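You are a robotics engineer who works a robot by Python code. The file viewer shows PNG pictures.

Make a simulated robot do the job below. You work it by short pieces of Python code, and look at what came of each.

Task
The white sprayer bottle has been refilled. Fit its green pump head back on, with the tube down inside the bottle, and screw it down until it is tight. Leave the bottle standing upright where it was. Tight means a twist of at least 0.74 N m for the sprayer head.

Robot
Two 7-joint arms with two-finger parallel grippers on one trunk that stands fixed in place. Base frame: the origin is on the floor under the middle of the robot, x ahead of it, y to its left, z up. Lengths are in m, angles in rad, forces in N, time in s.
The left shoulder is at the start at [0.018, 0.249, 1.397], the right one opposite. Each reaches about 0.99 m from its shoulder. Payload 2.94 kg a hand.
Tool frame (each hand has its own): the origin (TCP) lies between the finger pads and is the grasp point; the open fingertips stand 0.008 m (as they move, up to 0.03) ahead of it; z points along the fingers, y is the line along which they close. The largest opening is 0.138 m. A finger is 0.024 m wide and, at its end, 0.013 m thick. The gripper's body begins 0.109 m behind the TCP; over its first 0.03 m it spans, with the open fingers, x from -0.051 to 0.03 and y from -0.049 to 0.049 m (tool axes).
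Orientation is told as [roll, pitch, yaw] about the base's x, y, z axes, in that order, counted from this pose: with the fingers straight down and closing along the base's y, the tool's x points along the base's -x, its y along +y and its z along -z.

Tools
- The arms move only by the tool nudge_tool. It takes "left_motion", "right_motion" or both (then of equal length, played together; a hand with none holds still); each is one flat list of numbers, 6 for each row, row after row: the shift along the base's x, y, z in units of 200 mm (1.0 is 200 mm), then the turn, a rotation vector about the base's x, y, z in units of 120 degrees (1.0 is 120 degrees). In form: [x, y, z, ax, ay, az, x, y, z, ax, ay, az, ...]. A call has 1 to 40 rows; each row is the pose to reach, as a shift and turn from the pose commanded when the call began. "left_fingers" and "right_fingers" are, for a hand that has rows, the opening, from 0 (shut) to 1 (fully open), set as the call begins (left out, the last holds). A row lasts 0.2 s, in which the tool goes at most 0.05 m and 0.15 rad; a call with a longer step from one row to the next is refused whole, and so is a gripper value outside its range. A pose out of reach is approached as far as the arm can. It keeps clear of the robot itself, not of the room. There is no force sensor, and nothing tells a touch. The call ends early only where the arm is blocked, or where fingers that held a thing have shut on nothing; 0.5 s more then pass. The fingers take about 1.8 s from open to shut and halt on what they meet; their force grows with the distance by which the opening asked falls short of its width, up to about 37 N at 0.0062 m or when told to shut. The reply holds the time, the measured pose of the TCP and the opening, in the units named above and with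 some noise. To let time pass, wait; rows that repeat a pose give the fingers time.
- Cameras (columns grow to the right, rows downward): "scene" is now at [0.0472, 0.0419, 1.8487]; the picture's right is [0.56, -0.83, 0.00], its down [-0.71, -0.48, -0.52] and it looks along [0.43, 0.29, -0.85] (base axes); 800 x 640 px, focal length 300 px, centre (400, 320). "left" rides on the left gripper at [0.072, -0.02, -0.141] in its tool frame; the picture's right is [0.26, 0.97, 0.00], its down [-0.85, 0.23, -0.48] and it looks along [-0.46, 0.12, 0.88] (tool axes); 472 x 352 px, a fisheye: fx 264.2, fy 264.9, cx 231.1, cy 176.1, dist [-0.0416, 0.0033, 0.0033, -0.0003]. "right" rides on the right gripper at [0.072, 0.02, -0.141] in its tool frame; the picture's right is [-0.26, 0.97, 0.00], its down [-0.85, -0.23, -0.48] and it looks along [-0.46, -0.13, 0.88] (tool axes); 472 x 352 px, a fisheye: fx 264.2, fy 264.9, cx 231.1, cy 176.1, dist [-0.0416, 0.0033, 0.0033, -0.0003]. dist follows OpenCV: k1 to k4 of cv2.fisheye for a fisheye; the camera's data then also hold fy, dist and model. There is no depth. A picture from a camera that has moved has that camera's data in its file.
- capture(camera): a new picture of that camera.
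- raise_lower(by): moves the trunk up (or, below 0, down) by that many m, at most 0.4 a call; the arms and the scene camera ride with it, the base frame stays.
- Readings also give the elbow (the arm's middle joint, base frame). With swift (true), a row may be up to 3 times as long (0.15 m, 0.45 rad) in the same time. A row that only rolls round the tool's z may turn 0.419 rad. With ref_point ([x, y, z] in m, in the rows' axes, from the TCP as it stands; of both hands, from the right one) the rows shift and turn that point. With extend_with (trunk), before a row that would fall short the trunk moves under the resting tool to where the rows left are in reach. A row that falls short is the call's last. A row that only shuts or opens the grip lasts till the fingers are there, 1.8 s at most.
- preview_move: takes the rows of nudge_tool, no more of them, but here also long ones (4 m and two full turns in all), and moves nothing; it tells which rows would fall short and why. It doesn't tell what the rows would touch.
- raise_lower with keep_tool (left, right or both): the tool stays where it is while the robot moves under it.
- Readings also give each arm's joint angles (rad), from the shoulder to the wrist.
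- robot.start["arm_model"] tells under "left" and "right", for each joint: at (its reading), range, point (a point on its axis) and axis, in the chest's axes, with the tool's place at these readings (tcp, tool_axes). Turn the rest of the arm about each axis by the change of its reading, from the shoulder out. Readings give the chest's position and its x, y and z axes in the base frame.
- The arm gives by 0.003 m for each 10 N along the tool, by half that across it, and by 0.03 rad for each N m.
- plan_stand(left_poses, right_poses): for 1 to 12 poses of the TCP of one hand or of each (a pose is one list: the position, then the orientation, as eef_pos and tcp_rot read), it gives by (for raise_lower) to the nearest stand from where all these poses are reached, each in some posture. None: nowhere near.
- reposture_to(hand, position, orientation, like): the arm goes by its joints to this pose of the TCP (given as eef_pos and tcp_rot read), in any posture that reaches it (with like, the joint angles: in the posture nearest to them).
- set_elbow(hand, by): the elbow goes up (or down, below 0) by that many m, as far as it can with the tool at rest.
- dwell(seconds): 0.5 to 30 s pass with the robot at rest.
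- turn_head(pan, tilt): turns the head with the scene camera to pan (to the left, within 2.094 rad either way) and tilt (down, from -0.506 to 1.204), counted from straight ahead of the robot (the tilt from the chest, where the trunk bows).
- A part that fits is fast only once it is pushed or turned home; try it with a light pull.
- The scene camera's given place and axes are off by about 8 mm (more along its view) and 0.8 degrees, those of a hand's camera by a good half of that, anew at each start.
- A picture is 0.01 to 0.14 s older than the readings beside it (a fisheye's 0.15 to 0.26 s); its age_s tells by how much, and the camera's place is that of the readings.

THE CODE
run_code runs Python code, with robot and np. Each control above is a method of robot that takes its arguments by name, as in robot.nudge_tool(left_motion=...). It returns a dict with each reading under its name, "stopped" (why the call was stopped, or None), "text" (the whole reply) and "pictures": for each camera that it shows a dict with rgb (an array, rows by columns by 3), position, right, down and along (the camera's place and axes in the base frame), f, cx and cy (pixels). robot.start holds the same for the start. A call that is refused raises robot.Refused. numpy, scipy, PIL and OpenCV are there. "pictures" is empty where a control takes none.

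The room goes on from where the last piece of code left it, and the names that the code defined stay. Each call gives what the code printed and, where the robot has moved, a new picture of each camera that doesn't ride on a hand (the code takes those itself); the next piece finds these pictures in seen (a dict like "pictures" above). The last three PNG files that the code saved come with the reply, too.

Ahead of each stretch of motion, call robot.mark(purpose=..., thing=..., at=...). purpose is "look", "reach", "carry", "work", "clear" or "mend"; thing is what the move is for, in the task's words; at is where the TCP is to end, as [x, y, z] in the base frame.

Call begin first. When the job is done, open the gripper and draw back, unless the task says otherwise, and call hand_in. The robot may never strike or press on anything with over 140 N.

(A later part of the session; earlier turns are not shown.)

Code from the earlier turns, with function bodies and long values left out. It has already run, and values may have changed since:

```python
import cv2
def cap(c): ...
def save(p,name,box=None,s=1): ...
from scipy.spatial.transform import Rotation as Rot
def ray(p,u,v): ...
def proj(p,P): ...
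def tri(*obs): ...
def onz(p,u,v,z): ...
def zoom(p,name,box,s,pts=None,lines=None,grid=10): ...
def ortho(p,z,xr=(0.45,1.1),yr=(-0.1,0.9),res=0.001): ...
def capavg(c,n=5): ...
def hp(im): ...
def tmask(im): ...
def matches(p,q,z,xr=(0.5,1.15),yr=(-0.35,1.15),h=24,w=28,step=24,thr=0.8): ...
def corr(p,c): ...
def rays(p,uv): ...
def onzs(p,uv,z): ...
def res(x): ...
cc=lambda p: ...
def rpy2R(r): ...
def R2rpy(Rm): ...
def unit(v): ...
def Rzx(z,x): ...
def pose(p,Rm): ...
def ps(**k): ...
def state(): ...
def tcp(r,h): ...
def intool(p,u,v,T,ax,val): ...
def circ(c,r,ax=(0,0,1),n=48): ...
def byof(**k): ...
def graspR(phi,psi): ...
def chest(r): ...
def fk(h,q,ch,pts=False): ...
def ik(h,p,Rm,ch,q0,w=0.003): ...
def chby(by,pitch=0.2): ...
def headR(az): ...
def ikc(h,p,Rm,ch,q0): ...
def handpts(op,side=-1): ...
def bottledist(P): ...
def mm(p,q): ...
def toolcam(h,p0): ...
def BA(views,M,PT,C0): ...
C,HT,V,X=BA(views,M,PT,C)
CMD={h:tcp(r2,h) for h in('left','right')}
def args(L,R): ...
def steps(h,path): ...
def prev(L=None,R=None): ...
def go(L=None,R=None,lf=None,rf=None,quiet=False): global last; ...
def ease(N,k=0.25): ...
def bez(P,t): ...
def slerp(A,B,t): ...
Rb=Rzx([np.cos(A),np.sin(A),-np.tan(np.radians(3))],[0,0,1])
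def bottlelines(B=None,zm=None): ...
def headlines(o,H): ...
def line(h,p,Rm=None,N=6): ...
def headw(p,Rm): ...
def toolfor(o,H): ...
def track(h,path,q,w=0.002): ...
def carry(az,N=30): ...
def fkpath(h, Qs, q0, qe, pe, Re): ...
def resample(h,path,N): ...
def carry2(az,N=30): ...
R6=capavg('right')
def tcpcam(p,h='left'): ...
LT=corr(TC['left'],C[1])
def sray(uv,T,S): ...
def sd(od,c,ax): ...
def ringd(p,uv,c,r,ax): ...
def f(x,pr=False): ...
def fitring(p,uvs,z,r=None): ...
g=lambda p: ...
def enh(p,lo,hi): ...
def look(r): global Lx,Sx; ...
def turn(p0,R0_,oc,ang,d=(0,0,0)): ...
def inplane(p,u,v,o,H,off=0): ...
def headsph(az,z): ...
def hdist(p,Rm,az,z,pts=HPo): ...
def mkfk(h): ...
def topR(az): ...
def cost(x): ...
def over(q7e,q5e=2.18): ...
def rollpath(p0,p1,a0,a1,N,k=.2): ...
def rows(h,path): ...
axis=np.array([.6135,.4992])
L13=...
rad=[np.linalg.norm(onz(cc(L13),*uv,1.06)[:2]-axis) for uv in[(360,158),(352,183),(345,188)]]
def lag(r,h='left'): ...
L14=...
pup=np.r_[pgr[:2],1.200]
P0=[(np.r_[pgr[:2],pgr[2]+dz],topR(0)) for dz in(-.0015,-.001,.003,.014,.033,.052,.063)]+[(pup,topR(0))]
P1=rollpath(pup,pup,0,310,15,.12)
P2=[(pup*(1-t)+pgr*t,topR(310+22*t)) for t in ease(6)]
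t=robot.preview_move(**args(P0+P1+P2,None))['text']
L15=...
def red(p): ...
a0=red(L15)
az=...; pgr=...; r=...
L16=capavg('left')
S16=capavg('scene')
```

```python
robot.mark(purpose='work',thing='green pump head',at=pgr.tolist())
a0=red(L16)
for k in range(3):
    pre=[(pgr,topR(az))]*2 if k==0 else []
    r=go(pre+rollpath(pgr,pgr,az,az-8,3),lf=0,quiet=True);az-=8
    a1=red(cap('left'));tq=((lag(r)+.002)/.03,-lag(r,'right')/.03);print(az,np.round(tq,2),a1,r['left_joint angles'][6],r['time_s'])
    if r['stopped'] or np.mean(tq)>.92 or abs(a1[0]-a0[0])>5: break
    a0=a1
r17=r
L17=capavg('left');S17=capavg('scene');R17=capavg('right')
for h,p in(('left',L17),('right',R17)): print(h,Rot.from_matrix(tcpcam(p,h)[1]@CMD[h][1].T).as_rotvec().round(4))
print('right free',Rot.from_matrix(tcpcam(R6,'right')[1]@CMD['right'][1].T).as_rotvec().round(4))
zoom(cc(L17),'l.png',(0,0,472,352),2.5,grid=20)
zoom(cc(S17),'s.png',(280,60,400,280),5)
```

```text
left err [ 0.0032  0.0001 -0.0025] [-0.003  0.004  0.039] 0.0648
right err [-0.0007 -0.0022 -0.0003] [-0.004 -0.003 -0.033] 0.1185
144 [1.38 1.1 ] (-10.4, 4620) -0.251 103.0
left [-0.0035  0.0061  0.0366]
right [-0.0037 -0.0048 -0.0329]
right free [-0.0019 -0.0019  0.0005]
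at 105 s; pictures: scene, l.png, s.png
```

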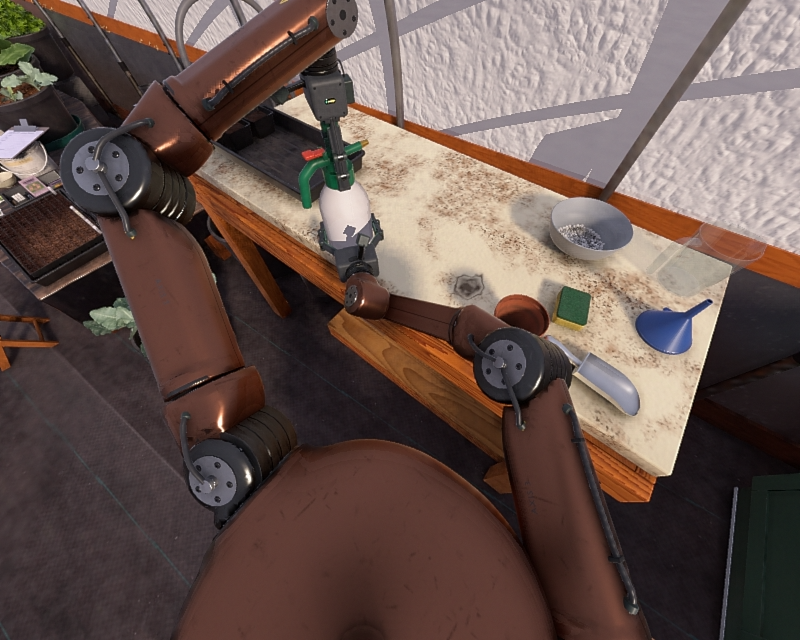

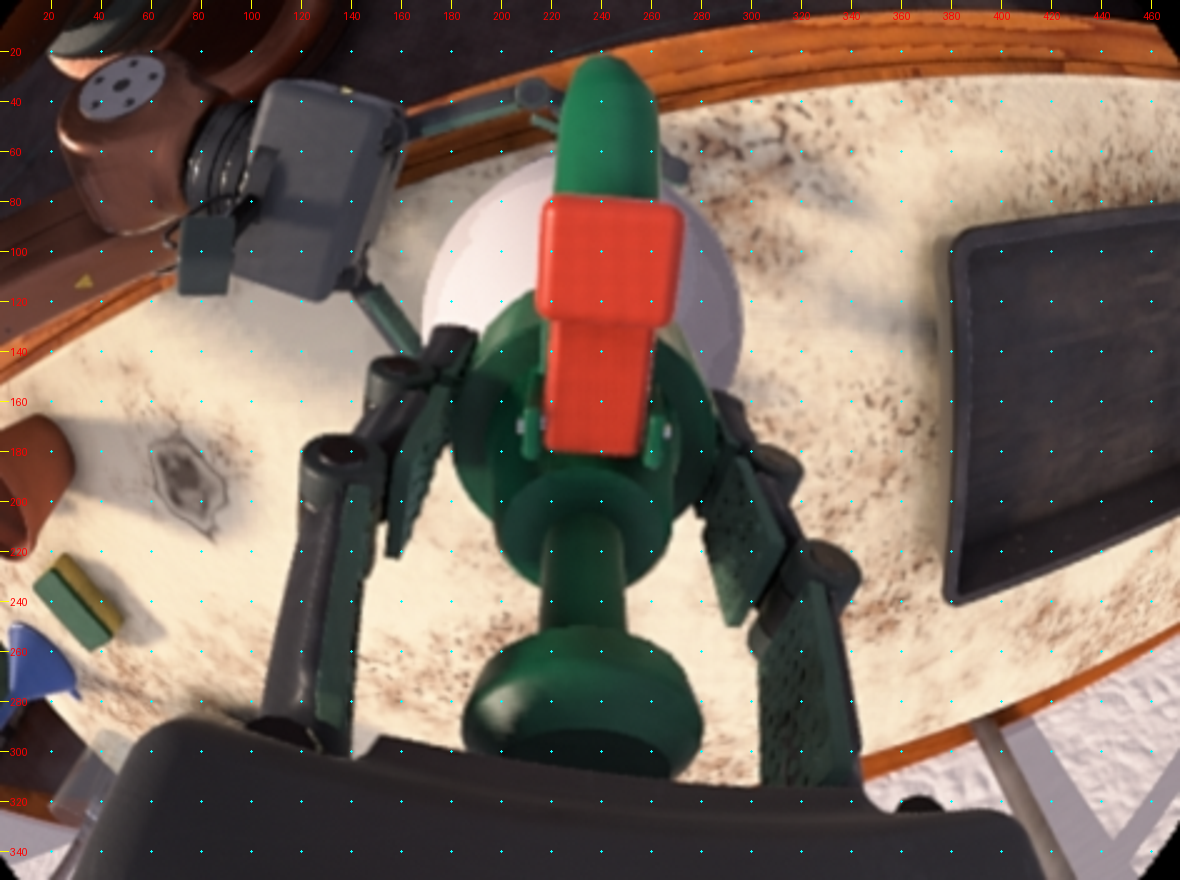

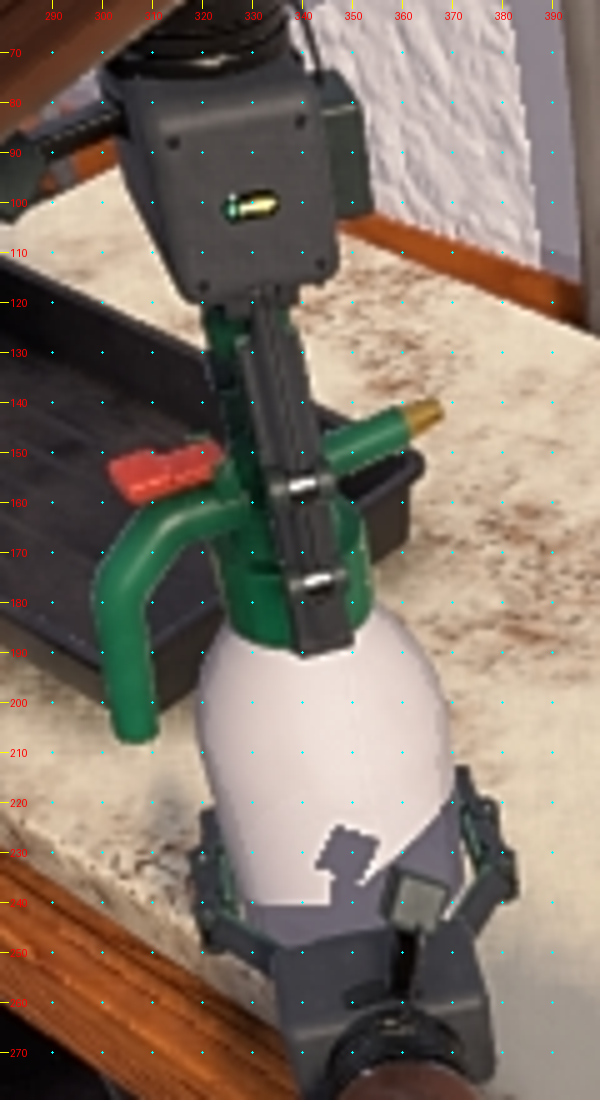

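```python
u=np.array([np.cos(np.radians(az)),np.sin(np.radians(az)),0])
pend=pgr+.13*u+[0,0,.14]
Rend=Rot.from_rotvec(np.cross([0,0,1],u)*.25).as_matrix()@topR(az)
PL=[CMD['left']]+[(bez([pgr,pgr+[0,0,.09],pend],t),slerp(topR(az),Rend,t*t)) for t in ease(10)]
pr0=CMD['right'][0];prend=pr0-.15*Rb[:,2]+[0,0,.02]
PR=[CMD['right']]+[(bez([pr0,pr0-.08*Rb[:,2],prend],t),Rb) for t in ease(10)]
print([round(hdist(p,Rm,334,1.0955).min(),3) for p,Rm in PL])
t=robot.preview_move(**args(PL,PR))['text'];print(t)
if t.startswith('every'):
    robot.mark(purpose='clear',thing='white sprayer bottle',at=pend.tolist())
    r18=go(PL,PR,lf=1,rf=1)
    L18=capavg('left');S18=capavg('scene');R18=capavg('right')
    B0=np.array([*X['mouth'][:2],0])
    zoom(cc(S18),'s.png',(280,90,400,280),6,lines=bottlelines(B0))
    zoom(cc(L18),'l.png',(0,0,472,352),2,grid=0)
    zoom(cc(R18),'r.png',(0,0,472,352),2,grid=0,lines=bottlelines(B0))
```

```text
[np.float64(0.005), np.float64(0.012), np.float64(0.028), np.float64(0.048), np.float64(0.049), np.float64(0.052), np.float64(0.058), np.float64(0.073), np.float64(0.093), np.float64(0.109), np.float64(0.117)]
left hand would fall short: row 11 (row 11: joint 1, 6 at its end (1 is at the shoulder); short by 0.004 m and 0.0 rad; another posture of the arm reaches the last pose; with extend_with the robot looks for a place from which the rows are in reach)
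at 108 s; pictures: scene
```

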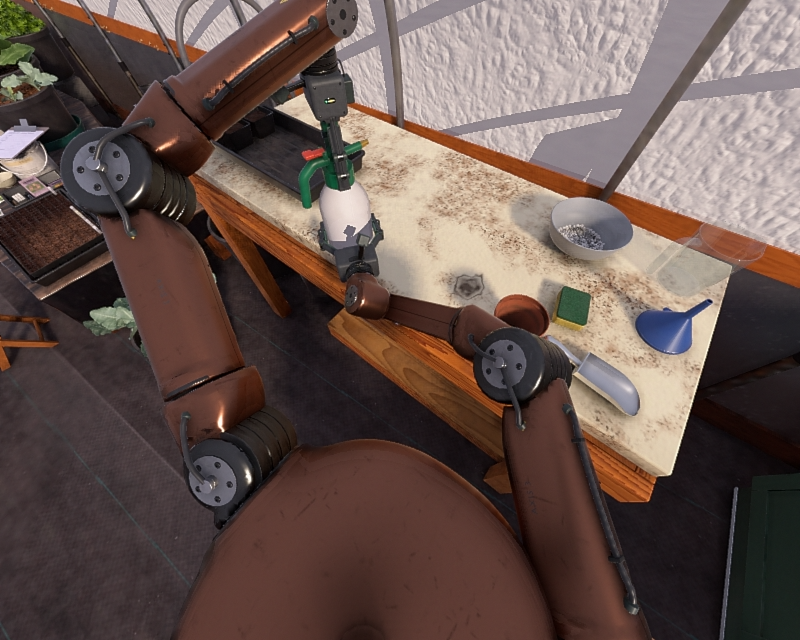

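```python
pend=pgr+.13*u+[0,0,.12]
Rend=Rot.from_rotvec([0,-.35,0]).as_matrix()@topR(az)
PL=[CMD['left']]+[(bez([pgr,pgr+[0,0,.08],pend],t),slerp(topR(az),Rend,t**1.7)) for t in ease(10)]
print([round(hdist(p,Rm,334,1.0955).min(),3) for p,Rm in PL])
t=robot.preview_move(**args(PL,PR))['text'];print(t)
if t.startswith('every'):
    robot.mark(purpose='clear',thing='white sprayer bottle',at=pend.tolist())
    r18=go(PL,PR,lf=1,rf=1)
    L18=capavg('left');S18=capavg('scene');R18=capavg('right')
    B0=np.array([*X['mouth'][:2],0])
    zoom(cc(S18),'s.png',(280,90,400,280),6,lines=bottlelines(B0))
    zoom(cc(L18),'l.png',(0,0,472,352),2,grid=0)
    zoom(cc(R18),'r.png',(0,0,472,352),2,grid=0,lines=bottlelines(B0))
```

```text
[np.float64(0.005), np.float64(0.012), np.float64(0.026), np.float64(0.043), np.float64(0.047), np.float64(0.05), np.float64(0.054), np.float64(0.06), np.float64(0.072), np.float64(0.085), np.float64(0.092)]
every row is in reach
time_s: 114.8
left_eef_pos: [0.5081, 0.5749, 1.2495]
left_tcp_rot: [0.21, -0.286, -0.662]
left_opening: 0.1377
left_joint angles: [2.648, 1.796, -1.646, 1.517, 1.871, -1.988, -0.332]
left_elbow: [0.1648, 0.5754, 1.2386]
right_eef_pos: [0.5221, 0.3891, 0.9947]
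right_tcp_rot: [-0.052, 1.519, -2.327]
right_opening: 0.1378
right_joint angles: [2.239, 0.141, -1.946, 1.791, -0.065, -1.134, -0.703]
right_elbow: [0.4342, -0.0888, 1.2055]
left joints allow a turn about the tool's z of: [2.618, -3.316]
right joints allow a turn about the tool's z of: [3.491, -3.142]
trunk travel left (down, up): [-0.227, 0.507]
chest position: [0.0672, 0.0002, 1.0556]
chest axes: [[0.9821, -0.0002, -0.1884], [0.0001, 1.0, -0.0005], [0.1884, 0.0005, 0.9821]]
head pan, tilt: [0.595, 1.025]
left err [ 0.0025 -0.0009 -0.0002] [-0.004 -0.003 -0.004] 0.1377
right err [ 0.0015 -0.0012 -0.0009] [ 0.002  0.002 -0.006] 0.1378
at 117 s; pictures: scene, s.png, l.png, r.png
```

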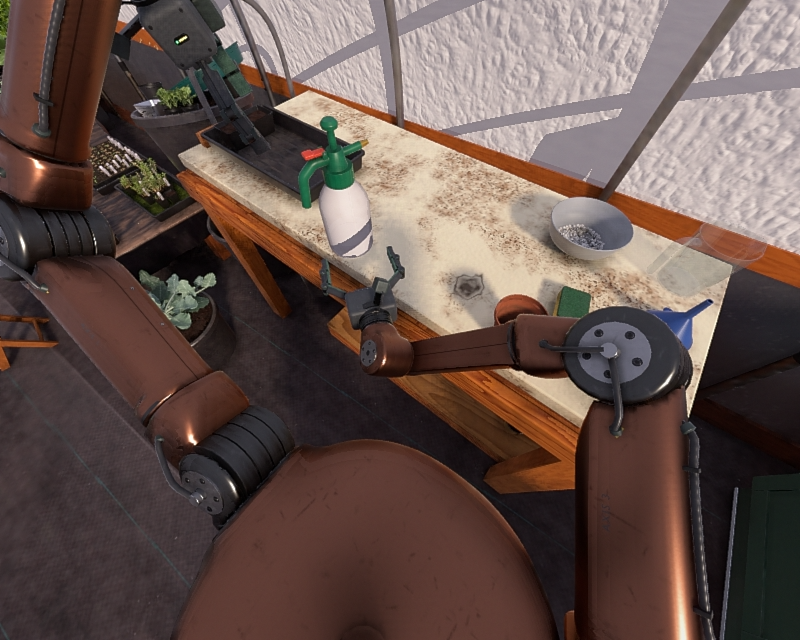

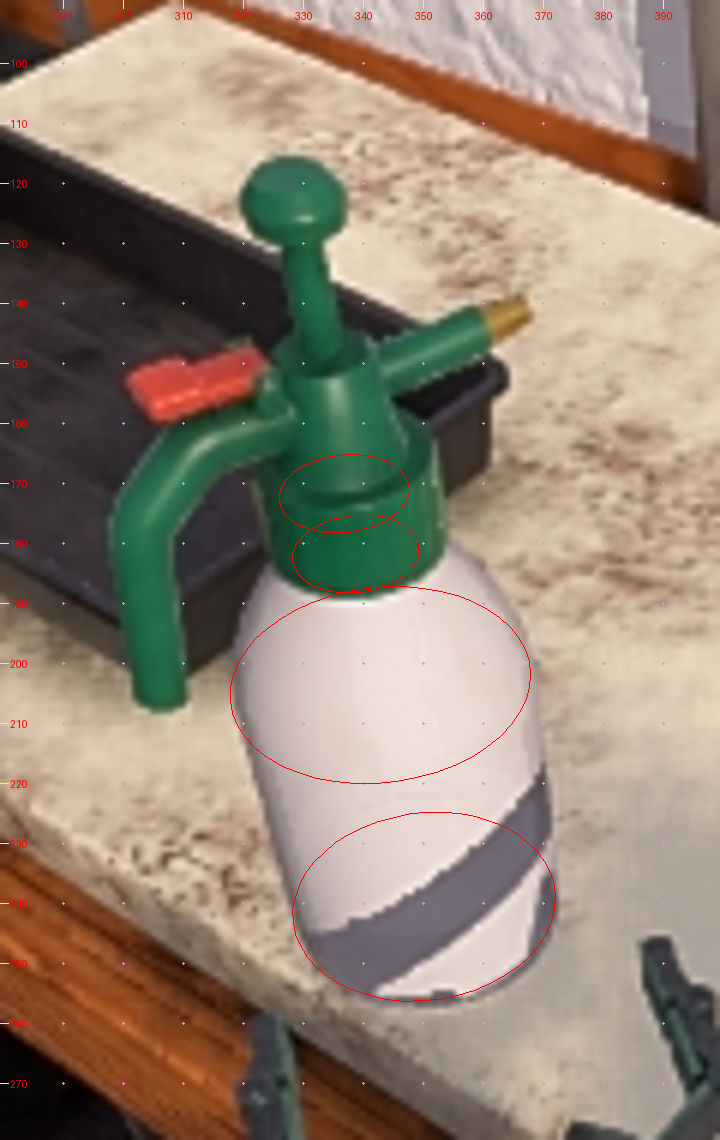

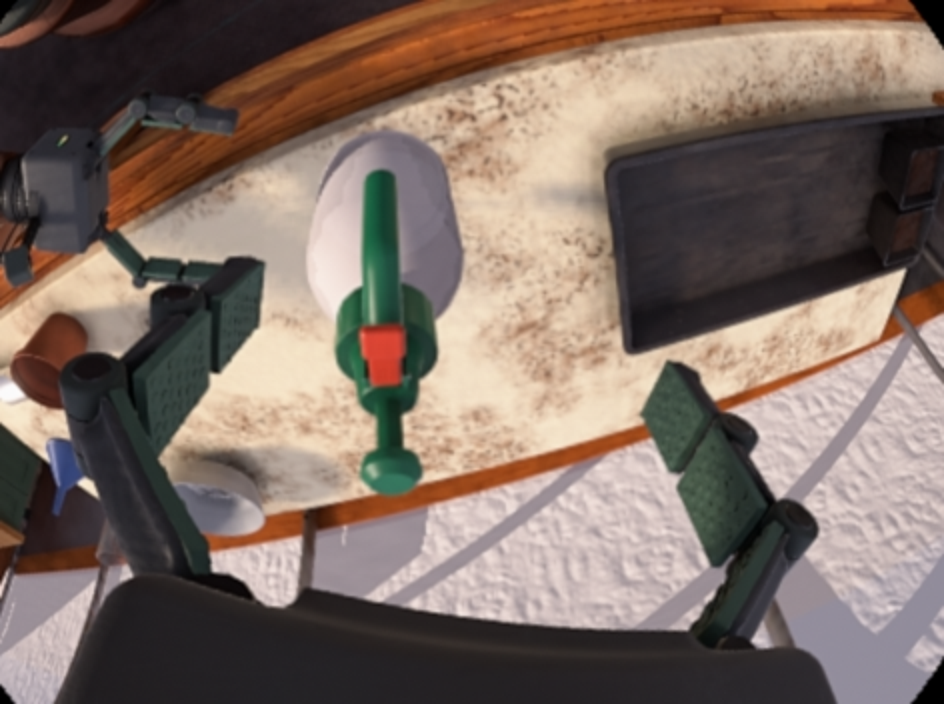

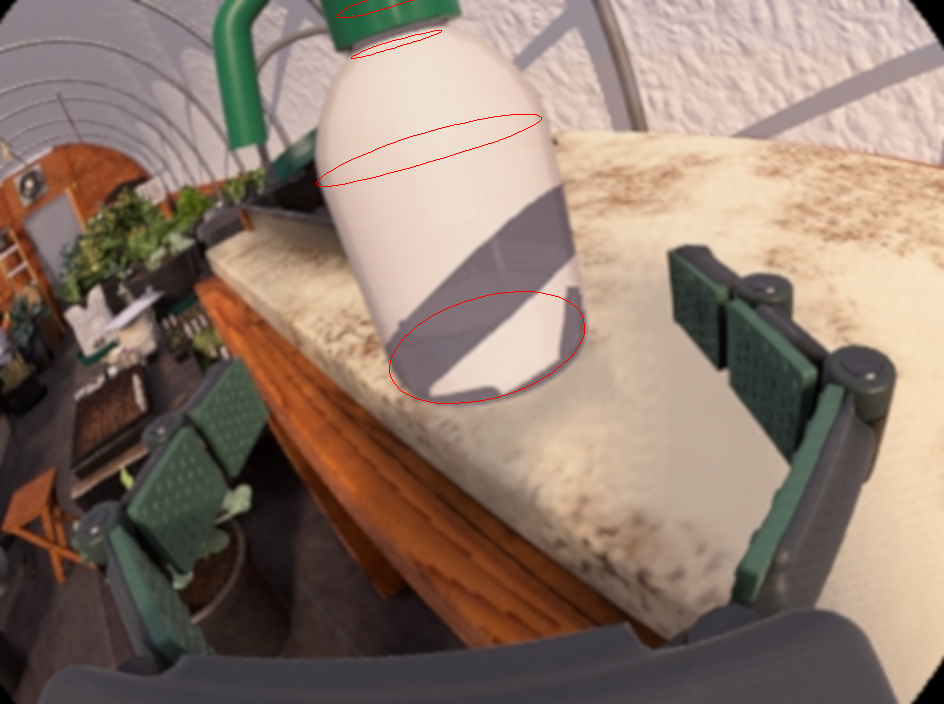

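Request:
hand_in()

```text
Handed in.
```

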